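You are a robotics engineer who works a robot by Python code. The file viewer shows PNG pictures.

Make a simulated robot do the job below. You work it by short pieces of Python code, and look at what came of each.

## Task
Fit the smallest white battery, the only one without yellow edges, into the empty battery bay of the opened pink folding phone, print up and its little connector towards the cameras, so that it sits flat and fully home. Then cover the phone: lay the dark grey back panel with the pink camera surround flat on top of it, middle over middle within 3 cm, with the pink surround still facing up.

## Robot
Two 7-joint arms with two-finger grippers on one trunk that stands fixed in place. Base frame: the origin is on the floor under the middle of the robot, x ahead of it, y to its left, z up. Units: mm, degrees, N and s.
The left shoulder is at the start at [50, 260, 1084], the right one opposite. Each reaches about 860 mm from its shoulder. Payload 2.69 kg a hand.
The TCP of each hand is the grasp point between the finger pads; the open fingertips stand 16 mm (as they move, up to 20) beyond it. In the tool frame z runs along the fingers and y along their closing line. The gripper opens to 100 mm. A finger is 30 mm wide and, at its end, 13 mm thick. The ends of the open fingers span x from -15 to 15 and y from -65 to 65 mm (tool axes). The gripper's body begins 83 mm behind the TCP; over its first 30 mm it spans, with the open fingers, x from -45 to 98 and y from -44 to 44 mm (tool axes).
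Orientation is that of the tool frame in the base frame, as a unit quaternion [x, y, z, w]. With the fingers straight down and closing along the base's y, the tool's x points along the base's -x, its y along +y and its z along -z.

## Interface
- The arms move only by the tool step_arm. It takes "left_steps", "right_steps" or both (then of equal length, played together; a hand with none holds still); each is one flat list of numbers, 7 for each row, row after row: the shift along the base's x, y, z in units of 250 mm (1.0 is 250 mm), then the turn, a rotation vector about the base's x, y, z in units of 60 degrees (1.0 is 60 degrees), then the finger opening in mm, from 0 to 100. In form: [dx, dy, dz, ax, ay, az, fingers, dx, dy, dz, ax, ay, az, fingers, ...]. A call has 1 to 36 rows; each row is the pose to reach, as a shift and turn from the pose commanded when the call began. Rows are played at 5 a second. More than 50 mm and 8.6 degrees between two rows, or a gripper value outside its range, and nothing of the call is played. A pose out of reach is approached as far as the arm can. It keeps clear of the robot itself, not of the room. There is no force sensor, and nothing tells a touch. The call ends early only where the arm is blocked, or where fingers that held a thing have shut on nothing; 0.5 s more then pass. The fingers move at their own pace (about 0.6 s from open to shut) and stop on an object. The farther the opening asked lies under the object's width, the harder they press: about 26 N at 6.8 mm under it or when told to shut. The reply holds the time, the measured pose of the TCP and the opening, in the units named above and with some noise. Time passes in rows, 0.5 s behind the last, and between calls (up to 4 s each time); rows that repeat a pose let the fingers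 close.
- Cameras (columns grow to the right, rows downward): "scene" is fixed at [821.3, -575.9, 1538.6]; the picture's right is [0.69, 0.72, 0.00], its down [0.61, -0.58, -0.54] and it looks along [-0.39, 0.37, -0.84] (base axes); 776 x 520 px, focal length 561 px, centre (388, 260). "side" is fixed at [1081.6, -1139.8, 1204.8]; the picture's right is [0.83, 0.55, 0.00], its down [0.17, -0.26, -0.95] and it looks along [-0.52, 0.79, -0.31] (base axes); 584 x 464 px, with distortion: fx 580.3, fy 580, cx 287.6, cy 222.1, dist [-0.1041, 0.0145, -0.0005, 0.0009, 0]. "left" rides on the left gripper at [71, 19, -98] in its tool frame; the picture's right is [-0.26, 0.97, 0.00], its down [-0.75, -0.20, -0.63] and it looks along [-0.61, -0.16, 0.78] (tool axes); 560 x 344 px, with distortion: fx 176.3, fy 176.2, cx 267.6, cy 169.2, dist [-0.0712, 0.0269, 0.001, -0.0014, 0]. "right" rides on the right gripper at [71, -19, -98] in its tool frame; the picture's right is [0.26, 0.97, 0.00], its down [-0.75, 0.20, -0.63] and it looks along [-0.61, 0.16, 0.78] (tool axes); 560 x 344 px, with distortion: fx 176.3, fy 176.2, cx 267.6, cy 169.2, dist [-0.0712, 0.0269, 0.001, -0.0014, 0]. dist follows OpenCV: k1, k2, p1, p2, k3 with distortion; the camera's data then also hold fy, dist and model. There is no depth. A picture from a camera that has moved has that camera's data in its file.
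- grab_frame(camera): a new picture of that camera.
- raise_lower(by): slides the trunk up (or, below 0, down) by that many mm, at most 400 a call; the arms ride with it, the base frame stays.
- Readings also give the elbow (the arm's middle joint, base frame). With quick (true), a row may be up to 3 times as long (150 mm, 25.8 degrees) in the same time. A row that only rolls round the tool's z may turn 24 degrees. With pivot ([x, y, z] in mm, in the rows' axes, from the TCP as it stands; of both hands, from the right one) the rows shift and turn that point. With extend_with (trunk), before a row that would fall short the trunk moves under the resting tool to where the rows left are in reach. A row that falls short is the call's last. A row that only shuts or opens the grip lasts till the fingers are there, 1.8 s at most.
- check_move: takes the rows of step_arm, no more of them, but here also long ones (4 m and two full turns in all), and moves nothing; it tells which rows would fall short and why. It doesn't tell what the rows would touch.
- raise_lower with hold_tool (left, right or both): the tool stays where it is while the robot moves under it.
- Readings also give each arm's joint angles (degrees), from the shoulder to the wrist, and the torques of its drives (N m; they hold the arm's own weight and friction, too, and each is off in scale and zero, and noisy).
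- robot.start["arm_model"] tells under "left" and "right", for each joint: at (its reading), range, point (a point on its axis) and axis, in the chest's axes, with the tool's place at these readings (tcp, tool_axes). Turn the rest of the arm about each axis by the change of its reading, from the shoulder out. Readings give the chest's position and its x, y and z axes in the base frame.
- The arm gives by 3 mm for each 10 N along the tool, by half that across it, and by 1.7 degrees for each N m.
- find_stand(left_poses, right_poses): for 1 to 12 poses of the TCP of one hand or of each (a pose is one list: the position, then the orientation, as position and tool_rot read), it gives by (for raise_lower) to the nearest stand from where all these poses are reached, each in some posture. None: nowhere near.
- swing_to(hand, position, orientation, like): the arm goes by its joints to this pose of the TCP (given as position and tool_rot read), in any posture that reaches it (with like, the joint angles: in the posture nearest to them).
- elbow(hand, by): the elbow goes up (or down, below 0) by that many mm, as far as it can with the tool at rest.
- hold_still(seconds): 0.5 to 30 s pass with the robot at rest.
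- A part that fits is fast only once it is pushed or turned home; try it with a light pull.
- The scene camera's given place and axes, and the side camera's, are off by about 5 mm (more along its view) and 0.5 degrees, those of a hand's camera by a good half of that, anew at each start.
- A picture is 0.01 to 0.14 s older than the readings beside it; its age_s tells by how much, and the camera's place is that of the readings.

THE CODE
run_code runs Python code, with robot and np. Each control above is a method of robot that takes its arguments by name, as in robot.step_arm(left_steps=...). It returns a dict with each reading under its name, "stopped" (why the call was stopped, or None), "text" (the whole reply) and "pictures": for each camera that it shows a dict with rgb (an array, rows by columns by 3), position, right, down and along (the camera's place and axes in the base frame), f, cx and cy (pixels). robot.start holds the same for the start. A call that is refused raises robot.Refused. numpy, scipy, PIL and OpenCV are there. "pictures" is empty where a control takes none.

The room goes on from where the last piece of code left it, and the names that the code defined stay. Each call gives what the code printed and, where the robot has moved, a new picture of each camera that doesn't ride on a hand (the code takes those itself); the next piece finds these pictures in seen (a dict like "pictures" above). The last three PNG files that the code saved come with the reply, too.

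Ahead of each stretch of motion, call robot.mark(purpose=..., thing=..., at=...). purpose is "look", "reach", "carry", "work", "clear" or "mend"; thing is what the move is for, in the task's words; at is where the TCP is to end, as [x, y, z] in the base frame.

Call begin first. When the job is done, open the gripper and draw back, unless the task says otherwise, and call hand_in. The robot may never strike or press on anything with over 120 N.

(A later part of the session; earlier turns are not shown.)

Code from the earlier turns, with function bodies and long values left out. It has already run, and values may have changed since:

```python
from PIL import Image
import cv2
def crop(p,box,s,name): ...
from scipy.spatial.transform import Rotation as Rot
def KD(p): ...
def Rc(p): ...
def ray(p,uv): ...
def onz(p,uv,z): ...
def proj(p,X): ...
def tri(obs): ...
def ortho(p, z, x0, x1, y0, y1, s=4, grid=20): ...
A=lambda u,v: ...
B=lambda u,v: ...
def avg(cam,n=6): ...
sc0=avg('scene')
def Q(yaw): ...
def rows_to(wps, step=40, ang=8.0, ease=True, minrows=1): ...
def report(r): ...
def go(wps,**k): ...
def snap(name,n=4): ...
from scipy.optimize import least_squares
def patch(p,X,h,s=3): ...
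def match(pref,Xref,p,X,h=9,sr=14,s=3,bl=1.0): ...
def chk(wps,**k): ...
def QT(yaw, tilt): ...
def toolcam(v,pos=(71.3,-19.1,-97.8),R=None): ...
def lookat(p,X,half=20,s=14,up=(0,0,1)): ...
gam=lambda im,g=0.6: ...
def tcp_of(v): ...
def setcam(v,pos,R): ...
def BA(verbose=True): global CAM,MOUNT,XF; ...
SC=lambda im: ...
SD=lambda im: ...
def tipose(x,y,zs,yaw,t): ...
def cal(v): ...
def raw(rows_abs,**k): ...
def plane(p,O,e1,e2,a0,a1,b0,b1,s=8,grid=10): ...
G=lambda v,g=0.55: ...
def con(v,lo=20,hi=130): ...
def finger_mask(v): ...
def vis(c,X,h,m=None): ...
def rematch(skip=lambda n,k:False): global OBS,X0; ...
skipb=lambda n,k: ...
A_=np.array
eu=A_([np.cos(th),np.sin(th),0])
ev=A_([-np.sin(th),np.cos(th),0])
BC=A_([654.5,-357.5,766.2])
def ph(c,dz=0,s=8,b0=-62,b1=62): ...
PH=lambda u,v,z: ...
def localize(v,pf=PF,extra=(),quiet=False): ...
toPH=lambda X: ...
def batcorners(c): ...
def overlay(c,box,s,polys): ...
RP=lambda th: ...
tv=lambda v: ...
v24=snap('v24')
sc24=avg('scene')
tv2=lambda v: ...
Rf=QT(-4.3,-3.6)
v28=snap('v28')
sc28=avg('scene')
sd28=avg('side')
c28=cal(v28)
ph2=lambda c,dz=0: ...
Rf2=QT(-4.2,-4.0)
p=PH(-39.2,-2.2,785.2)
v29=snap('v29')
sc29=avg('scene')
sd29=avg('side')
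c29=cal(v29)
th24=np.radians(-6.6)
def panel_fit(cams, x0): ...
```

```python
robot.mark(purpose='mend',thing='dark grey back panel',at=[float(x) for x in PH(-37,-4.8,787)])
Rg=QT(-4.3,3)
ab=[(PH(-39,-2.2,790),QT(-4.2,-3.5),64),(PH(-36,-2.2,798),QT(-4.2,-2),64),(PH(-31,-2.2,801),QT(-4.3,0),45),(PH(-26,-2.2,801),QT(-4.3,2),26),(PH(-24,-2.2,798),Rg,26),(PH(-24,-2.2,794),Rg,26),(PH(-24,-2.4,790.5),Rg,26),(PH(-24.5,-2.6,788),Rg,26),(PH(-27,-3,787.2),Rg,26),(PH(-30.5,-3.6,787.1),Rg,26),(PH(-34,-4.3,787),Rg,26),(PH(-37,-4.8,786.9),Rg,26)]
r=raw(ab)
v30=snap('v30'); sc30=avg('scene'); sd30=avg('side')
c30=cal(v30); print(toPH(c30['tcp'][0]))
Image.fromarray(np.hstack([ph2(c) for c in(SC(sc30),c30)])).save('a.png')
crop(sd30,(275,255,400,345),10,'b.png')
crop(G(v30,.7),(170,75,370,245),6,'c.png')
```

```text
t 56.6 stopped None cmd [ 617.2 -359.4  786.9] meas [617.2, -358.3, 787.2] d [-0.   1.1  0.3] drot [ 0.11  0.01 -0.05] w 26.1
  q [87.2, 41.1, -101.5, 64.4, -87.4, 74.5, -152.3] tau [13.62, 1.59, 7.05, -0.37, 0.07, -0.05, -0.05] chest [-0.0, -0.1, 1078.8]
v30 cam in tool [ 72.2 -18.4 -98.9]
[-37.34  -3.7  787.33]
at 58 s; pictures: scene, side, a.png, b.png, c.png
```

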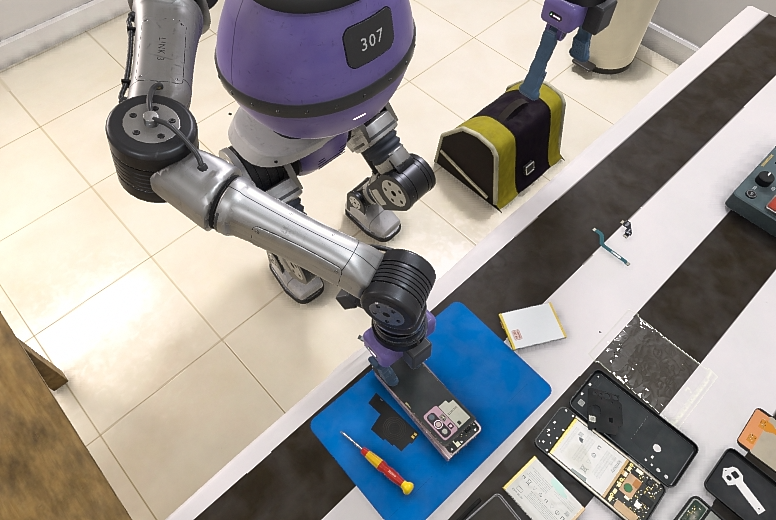

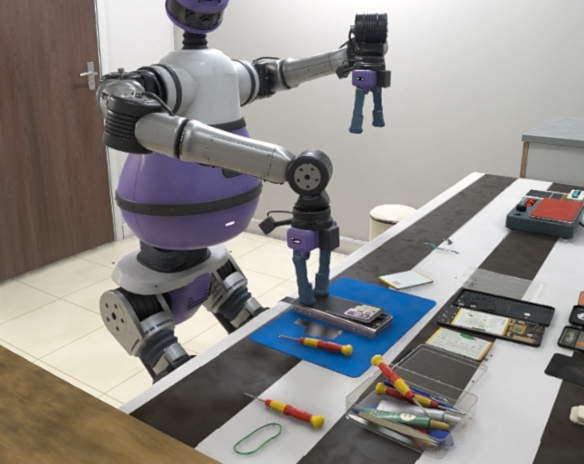

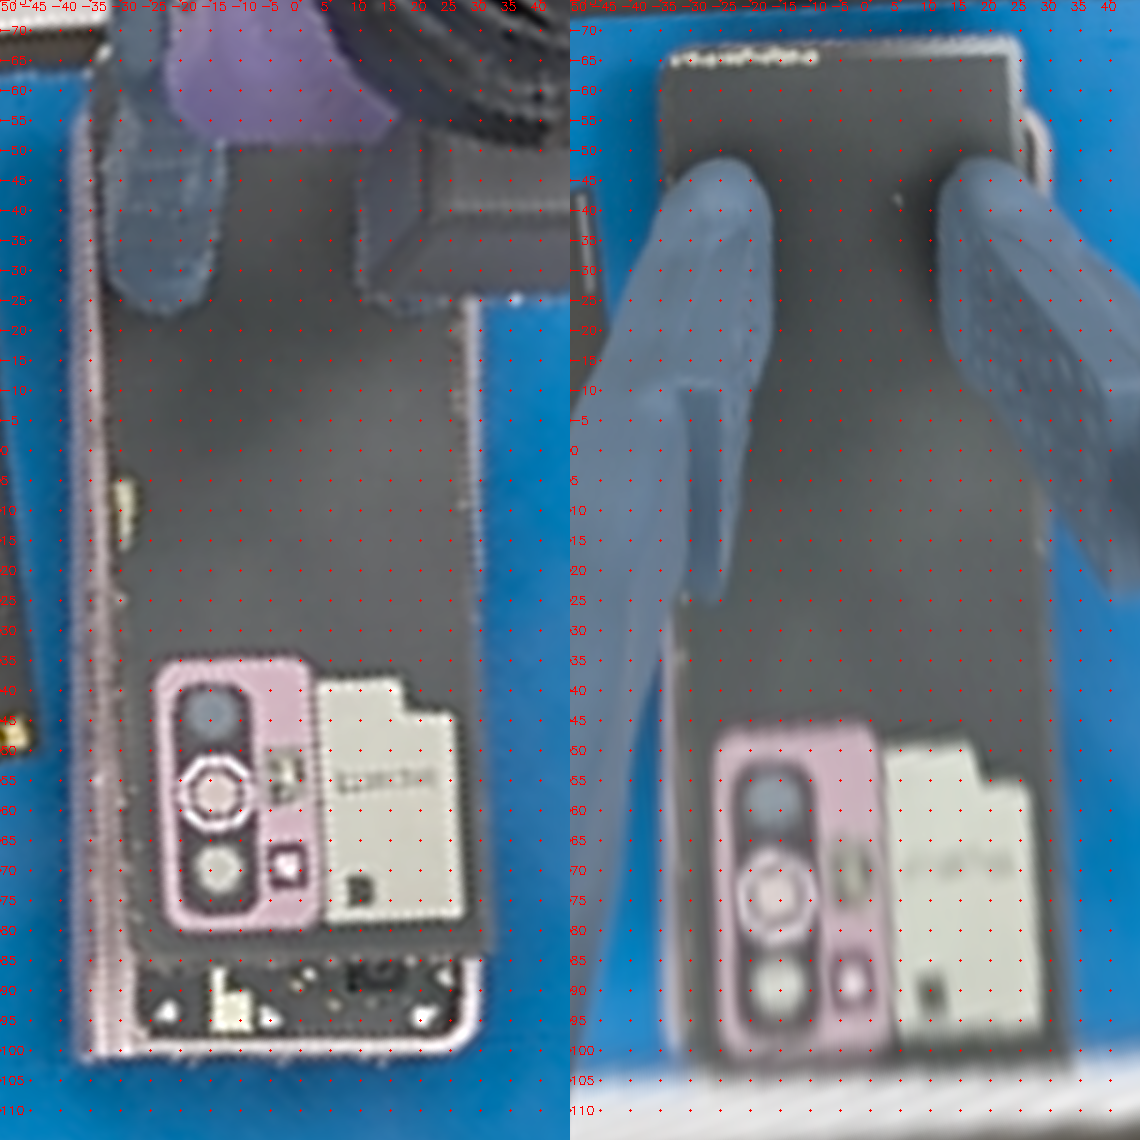

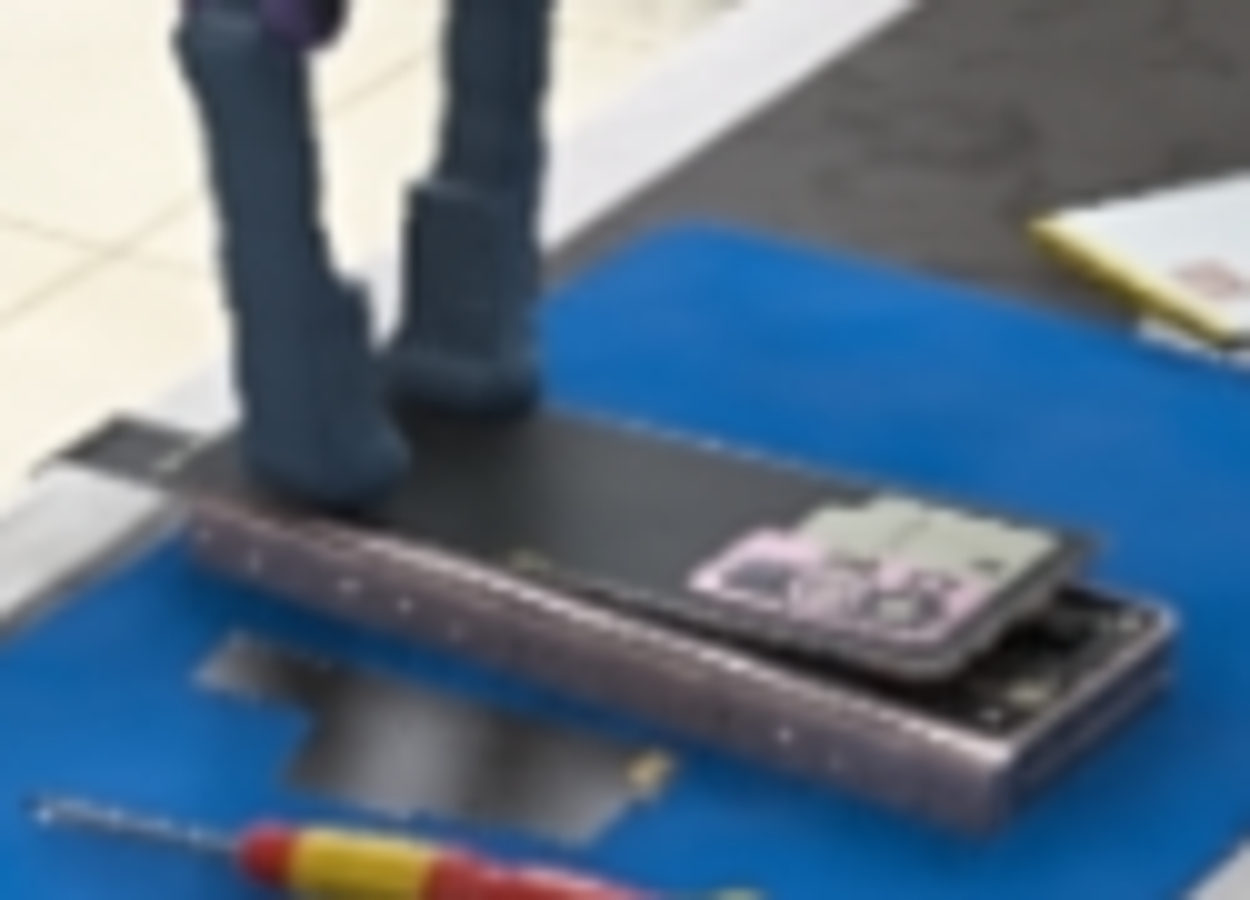

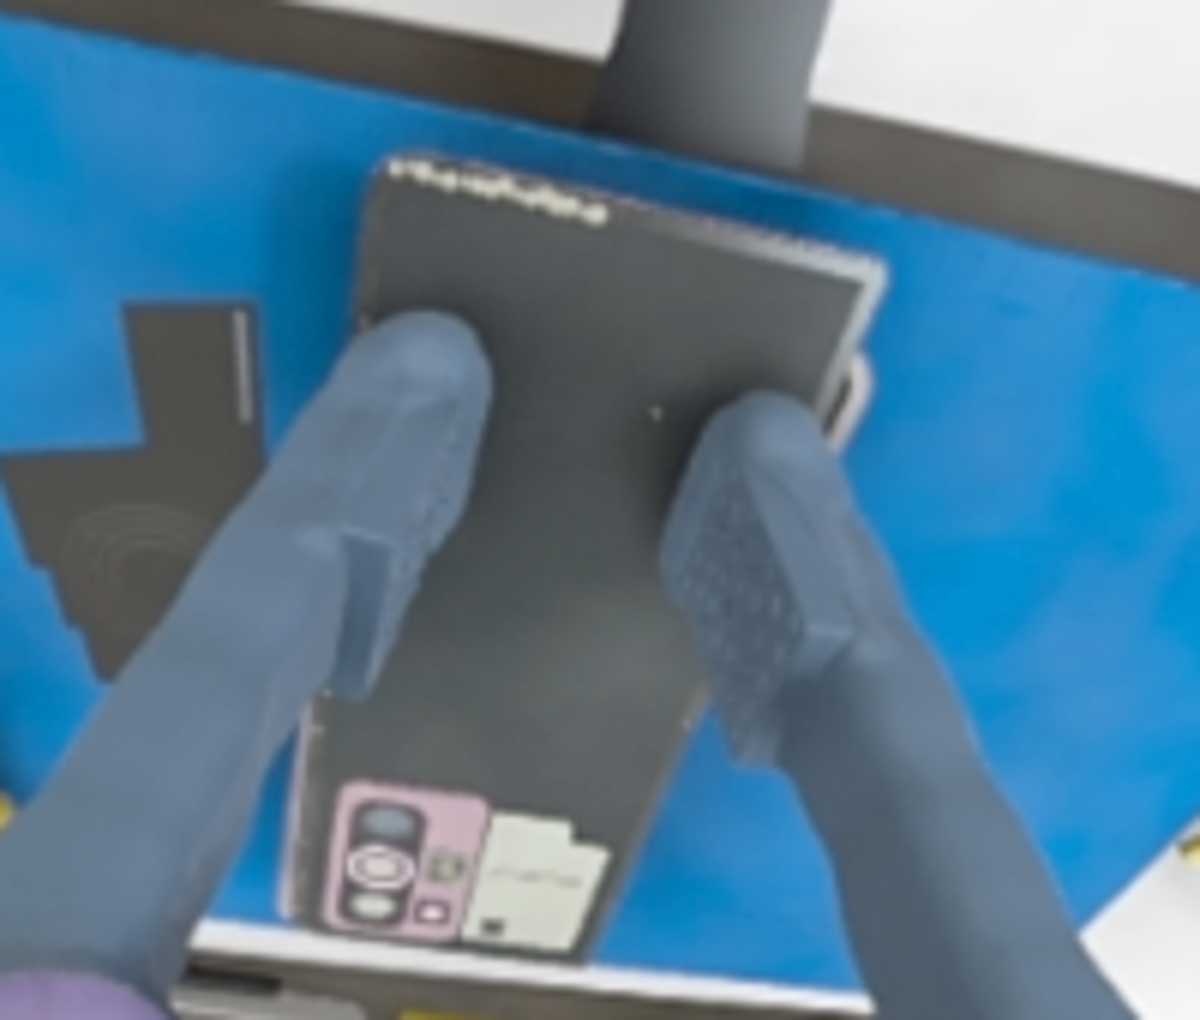

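```python
Rg2=QT(-5.9,3)
ab=[(PH(-37,-5.6,786.9),QT(-5.1,3),26),(PH(-37,-6.5,786.9),Rg2,26),(PH(-37,-6.6,788),Rg2,26),(PH(-37,-6.6,792),Rg2,26),(PH(-38,-6.6,802),Rg2,26)]
r=raw(ab)
v31=snap('v31'); sc31=avg('scene'); sd31=avg('side')
c31=cal(v31); print(toPH(c31['tcp'][0]))
Image.fromarray(np.hstack([ph2(c) for c in(SC(sc31),c31)])).save('a.png')
crop(sd31,(275,255,400,345),10,'b.png')
x31=panel_fit([SC(sc31),c31,SD(sd31)],[9,-5,771,0,3,0])
```

```text
t 59.7 stopped None cmd [ 616.1 -361.2  802. ] meas [616.3, -360.2, 804.2] d [0.2 1.  2.2] drot [ 0.16  0.01 -0.06] w 26.1
  q [88.7, 41.8, -101.0, 65.3, -87.2, 76.1, -150.6] tau [14.9, 1.96, 8.03, -0.67, 0.02, -0.01, -0.1] chest [0.2, -0.1, 1078.8]
v31 cam in tool [ 70.2 -19.1 -99.7]
[-37.73  -5.79 804.14]
panel u,v,z,yaw,pitch,roll [  9.2  -6.6 774.2   1.    1.9  -4.5] n 14 px 0.49
at 60 s; pictures: scene, side, a.png, b.png
```

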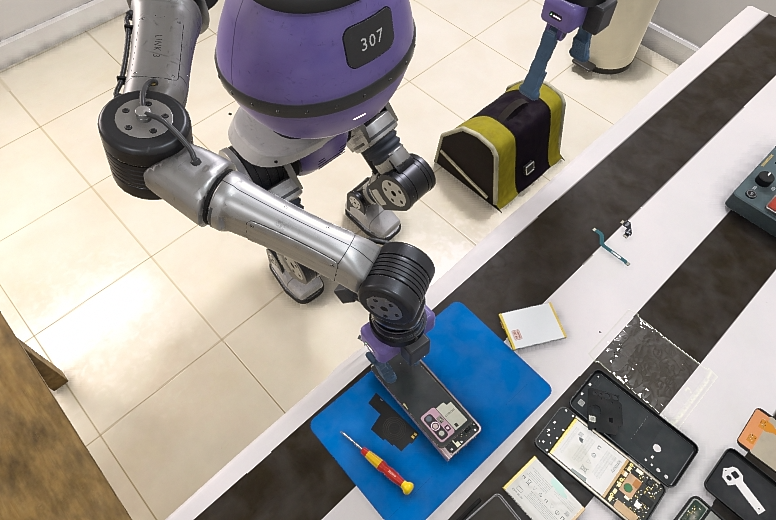

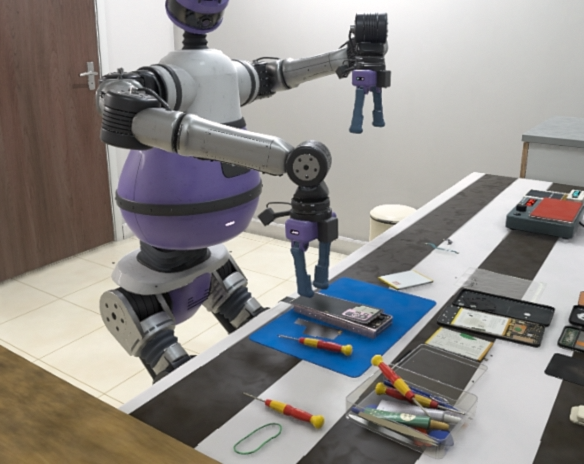

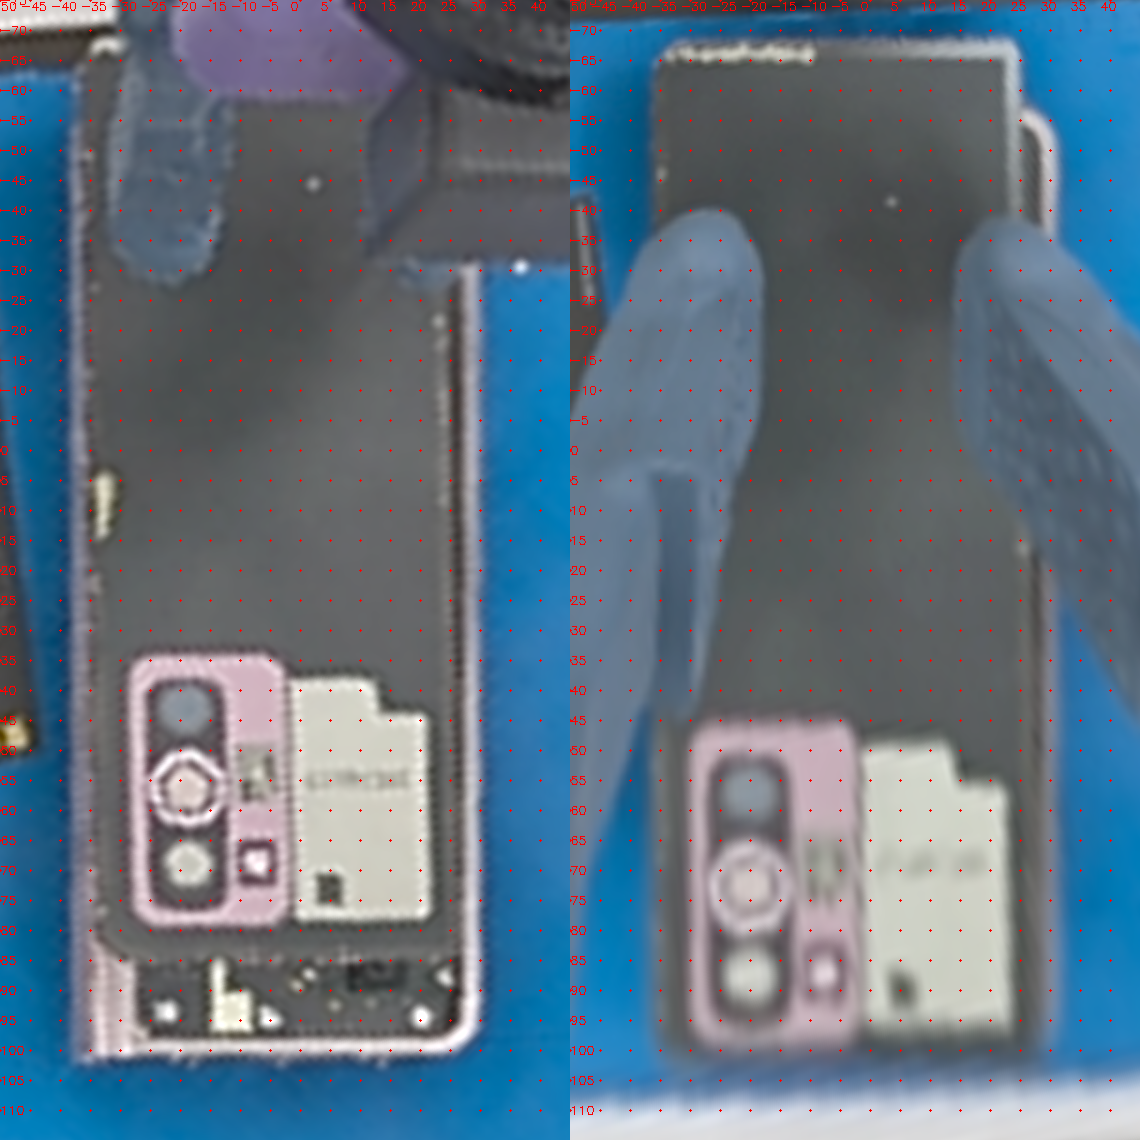

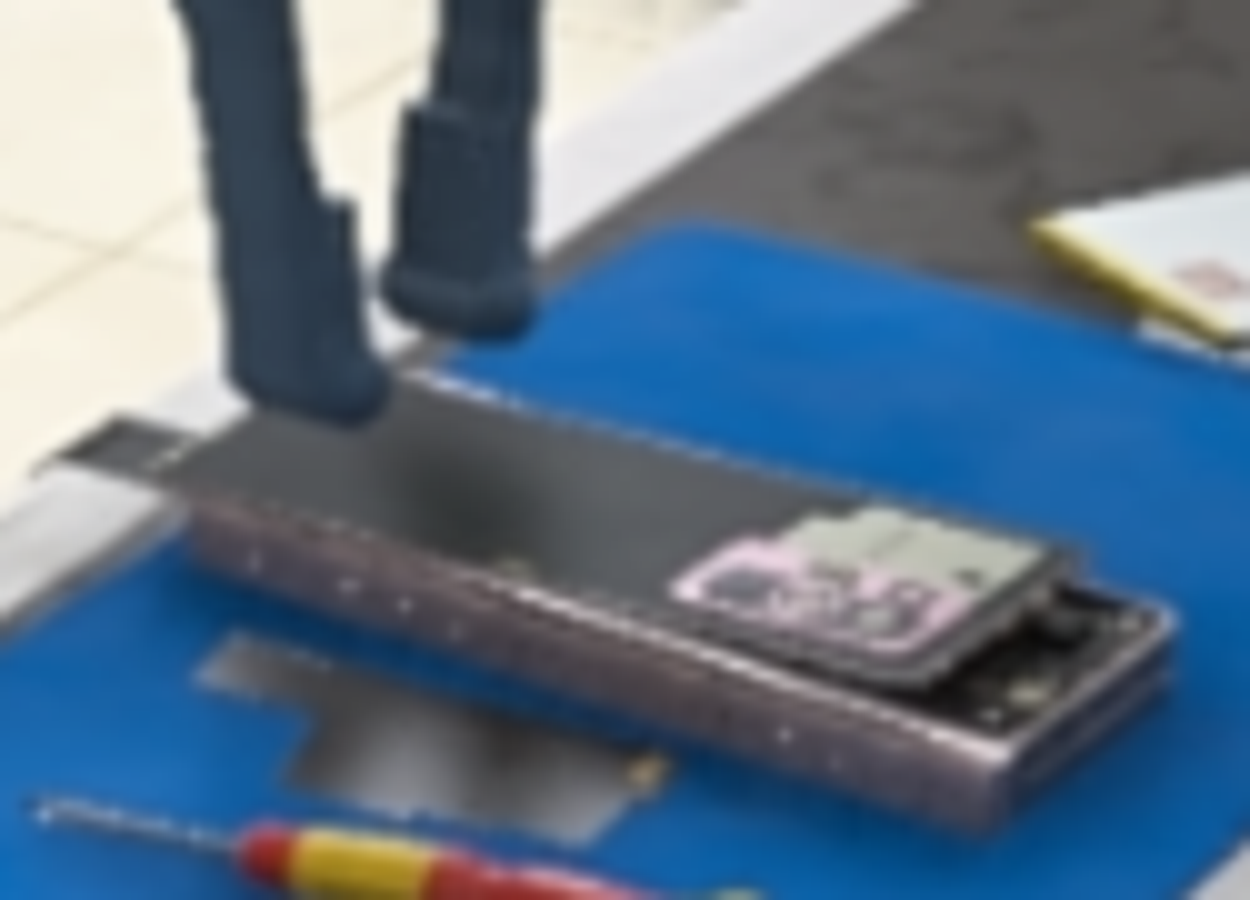

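```python
robot.mark(purpose='clear',thing='dark grey back panel',at=[530,-375,910])
r=go([((606,-362,835),QT(-5.9,2),45),((530,-375,910),Q(-5.9),100)],step=35)
v32=snap('v32'); sc32=avg('scene'); sd32=avg('side')
c32=cal(v32)
Image.fromarray(np.hstack([ph2(c) for c in(SC(sc0),SC(sc32))])).save('a.png')
crop(sd32,(275,255,400,345),10,'b.png')
d=np.abs(sc32['rgb'].astype(int)-sc0['rgb']).max(2)
Image.fromarray(np.clip(d*4,0,255).astype(np.uint8)).save('c.png')
for n,a,b in [('far -v',(84.3,-28),(102,-32)),('far +v',(84.5,26.5),(102,28)),('near -v',(-68.5,-31),(-67.5,-31))]:
    X,e=tri([(CAM['scene'],proj(CAM['scene'],PH(*a,766.2))[0]),(c31,proj(c31,PH(*b,766.2))[0])]); print(n,toPH(X))
print('change since lift-off',np.abs(sc32['rgb'][395:450,425:480].astype(int)-sc31['rgb'][395:450,425:480]).mean())
```

```text
t 61.4 stopped None cmd [ 530. -375.  910.] meas [527.4, -372.3, 911.4] d [-2.6  2.7  1.4] drot [-0.01 -0.11 -0.17] w 99.7
  q [101.0, 56.4, -99.6, 88.6, -83.9, 89.7, -142.3] tau [12.09, 0.27, 8.94, -0.74, 0.12, 0.03, -0.14] chest [1.4, -0.1, 1080.2]
v32 cam in tool [ 72.8 -16.7 -98.1]
far -v [ 85.57 -30.83 776.31]
far +v [ 85.76  23.88 775.96]
near -v [-68.02 -31.1  767.43]
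change since lift-off 1.9536088154269973
at 61 s; pictures: scene, side, a.png, b.png, c.png
```

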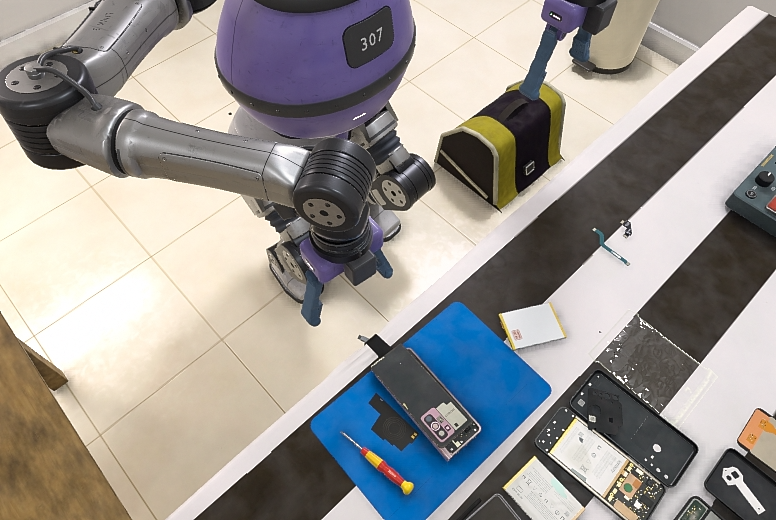

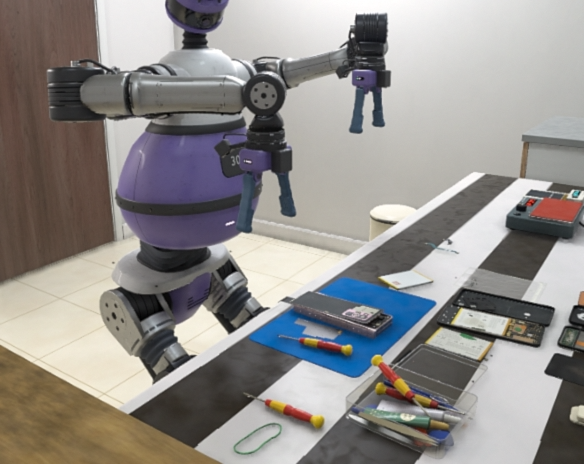

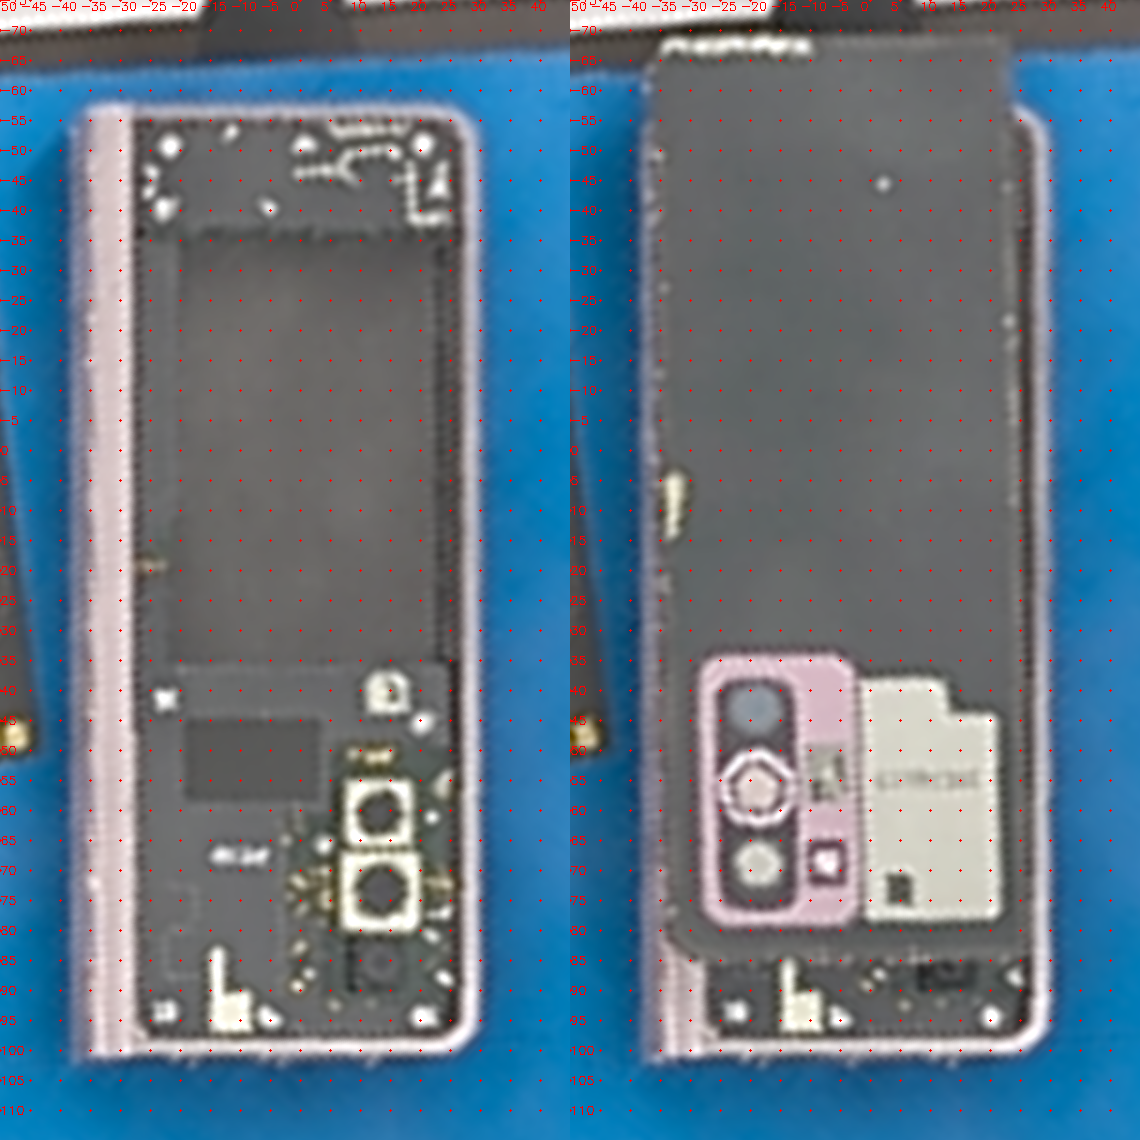

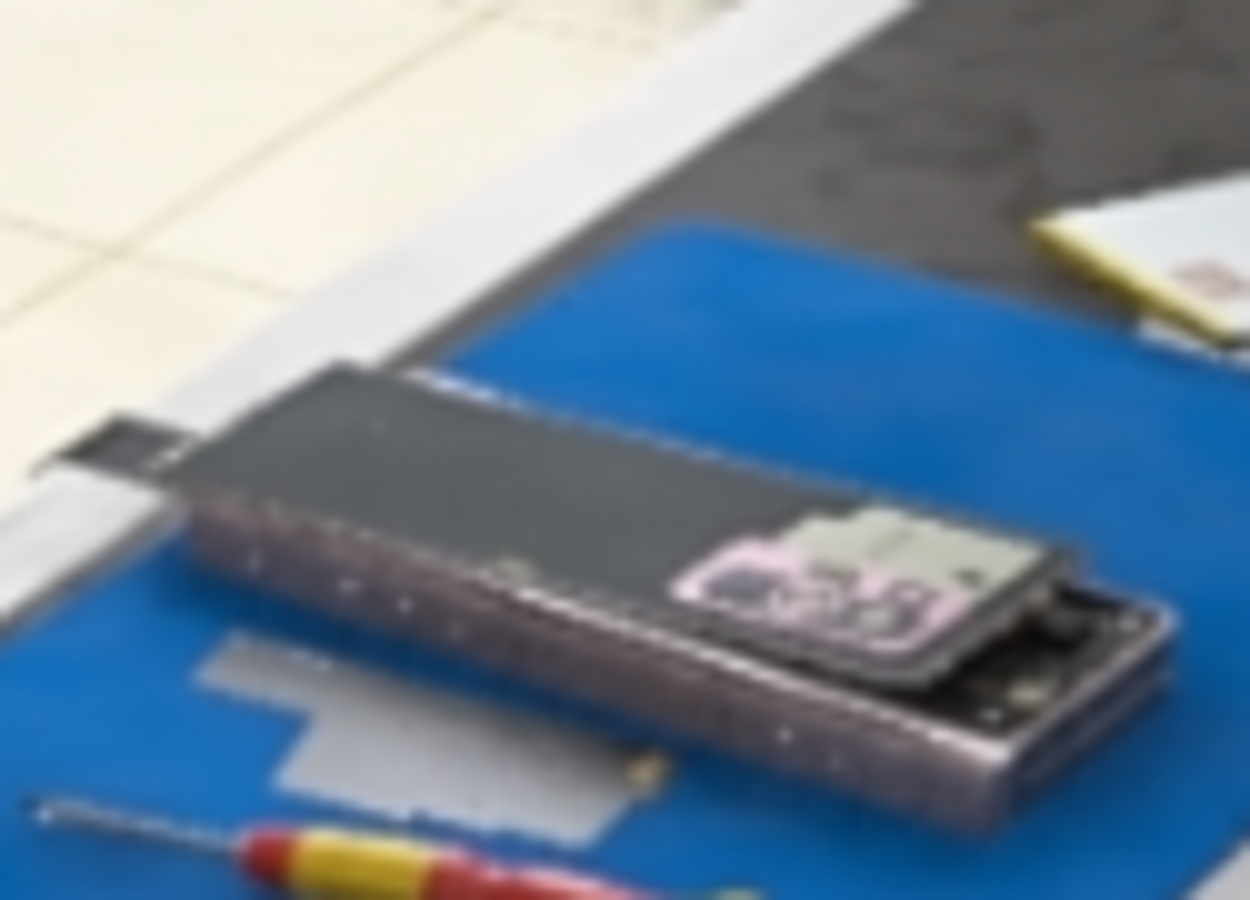

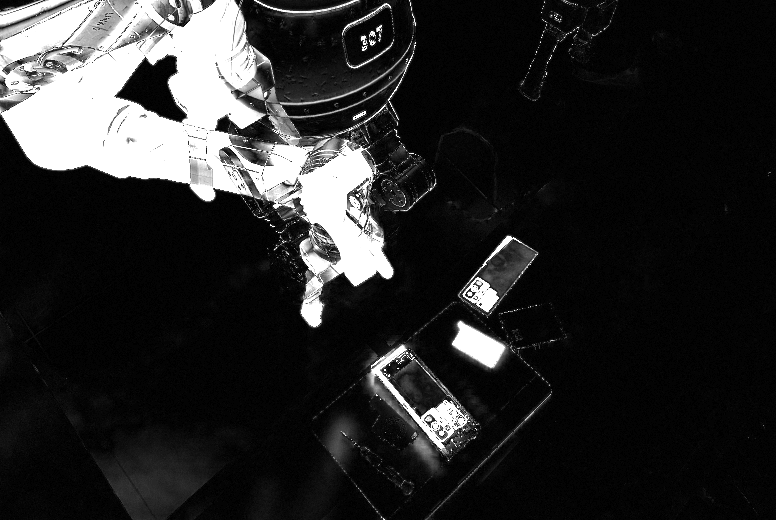

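Request:
hand_in()

```text
Handed in.
```

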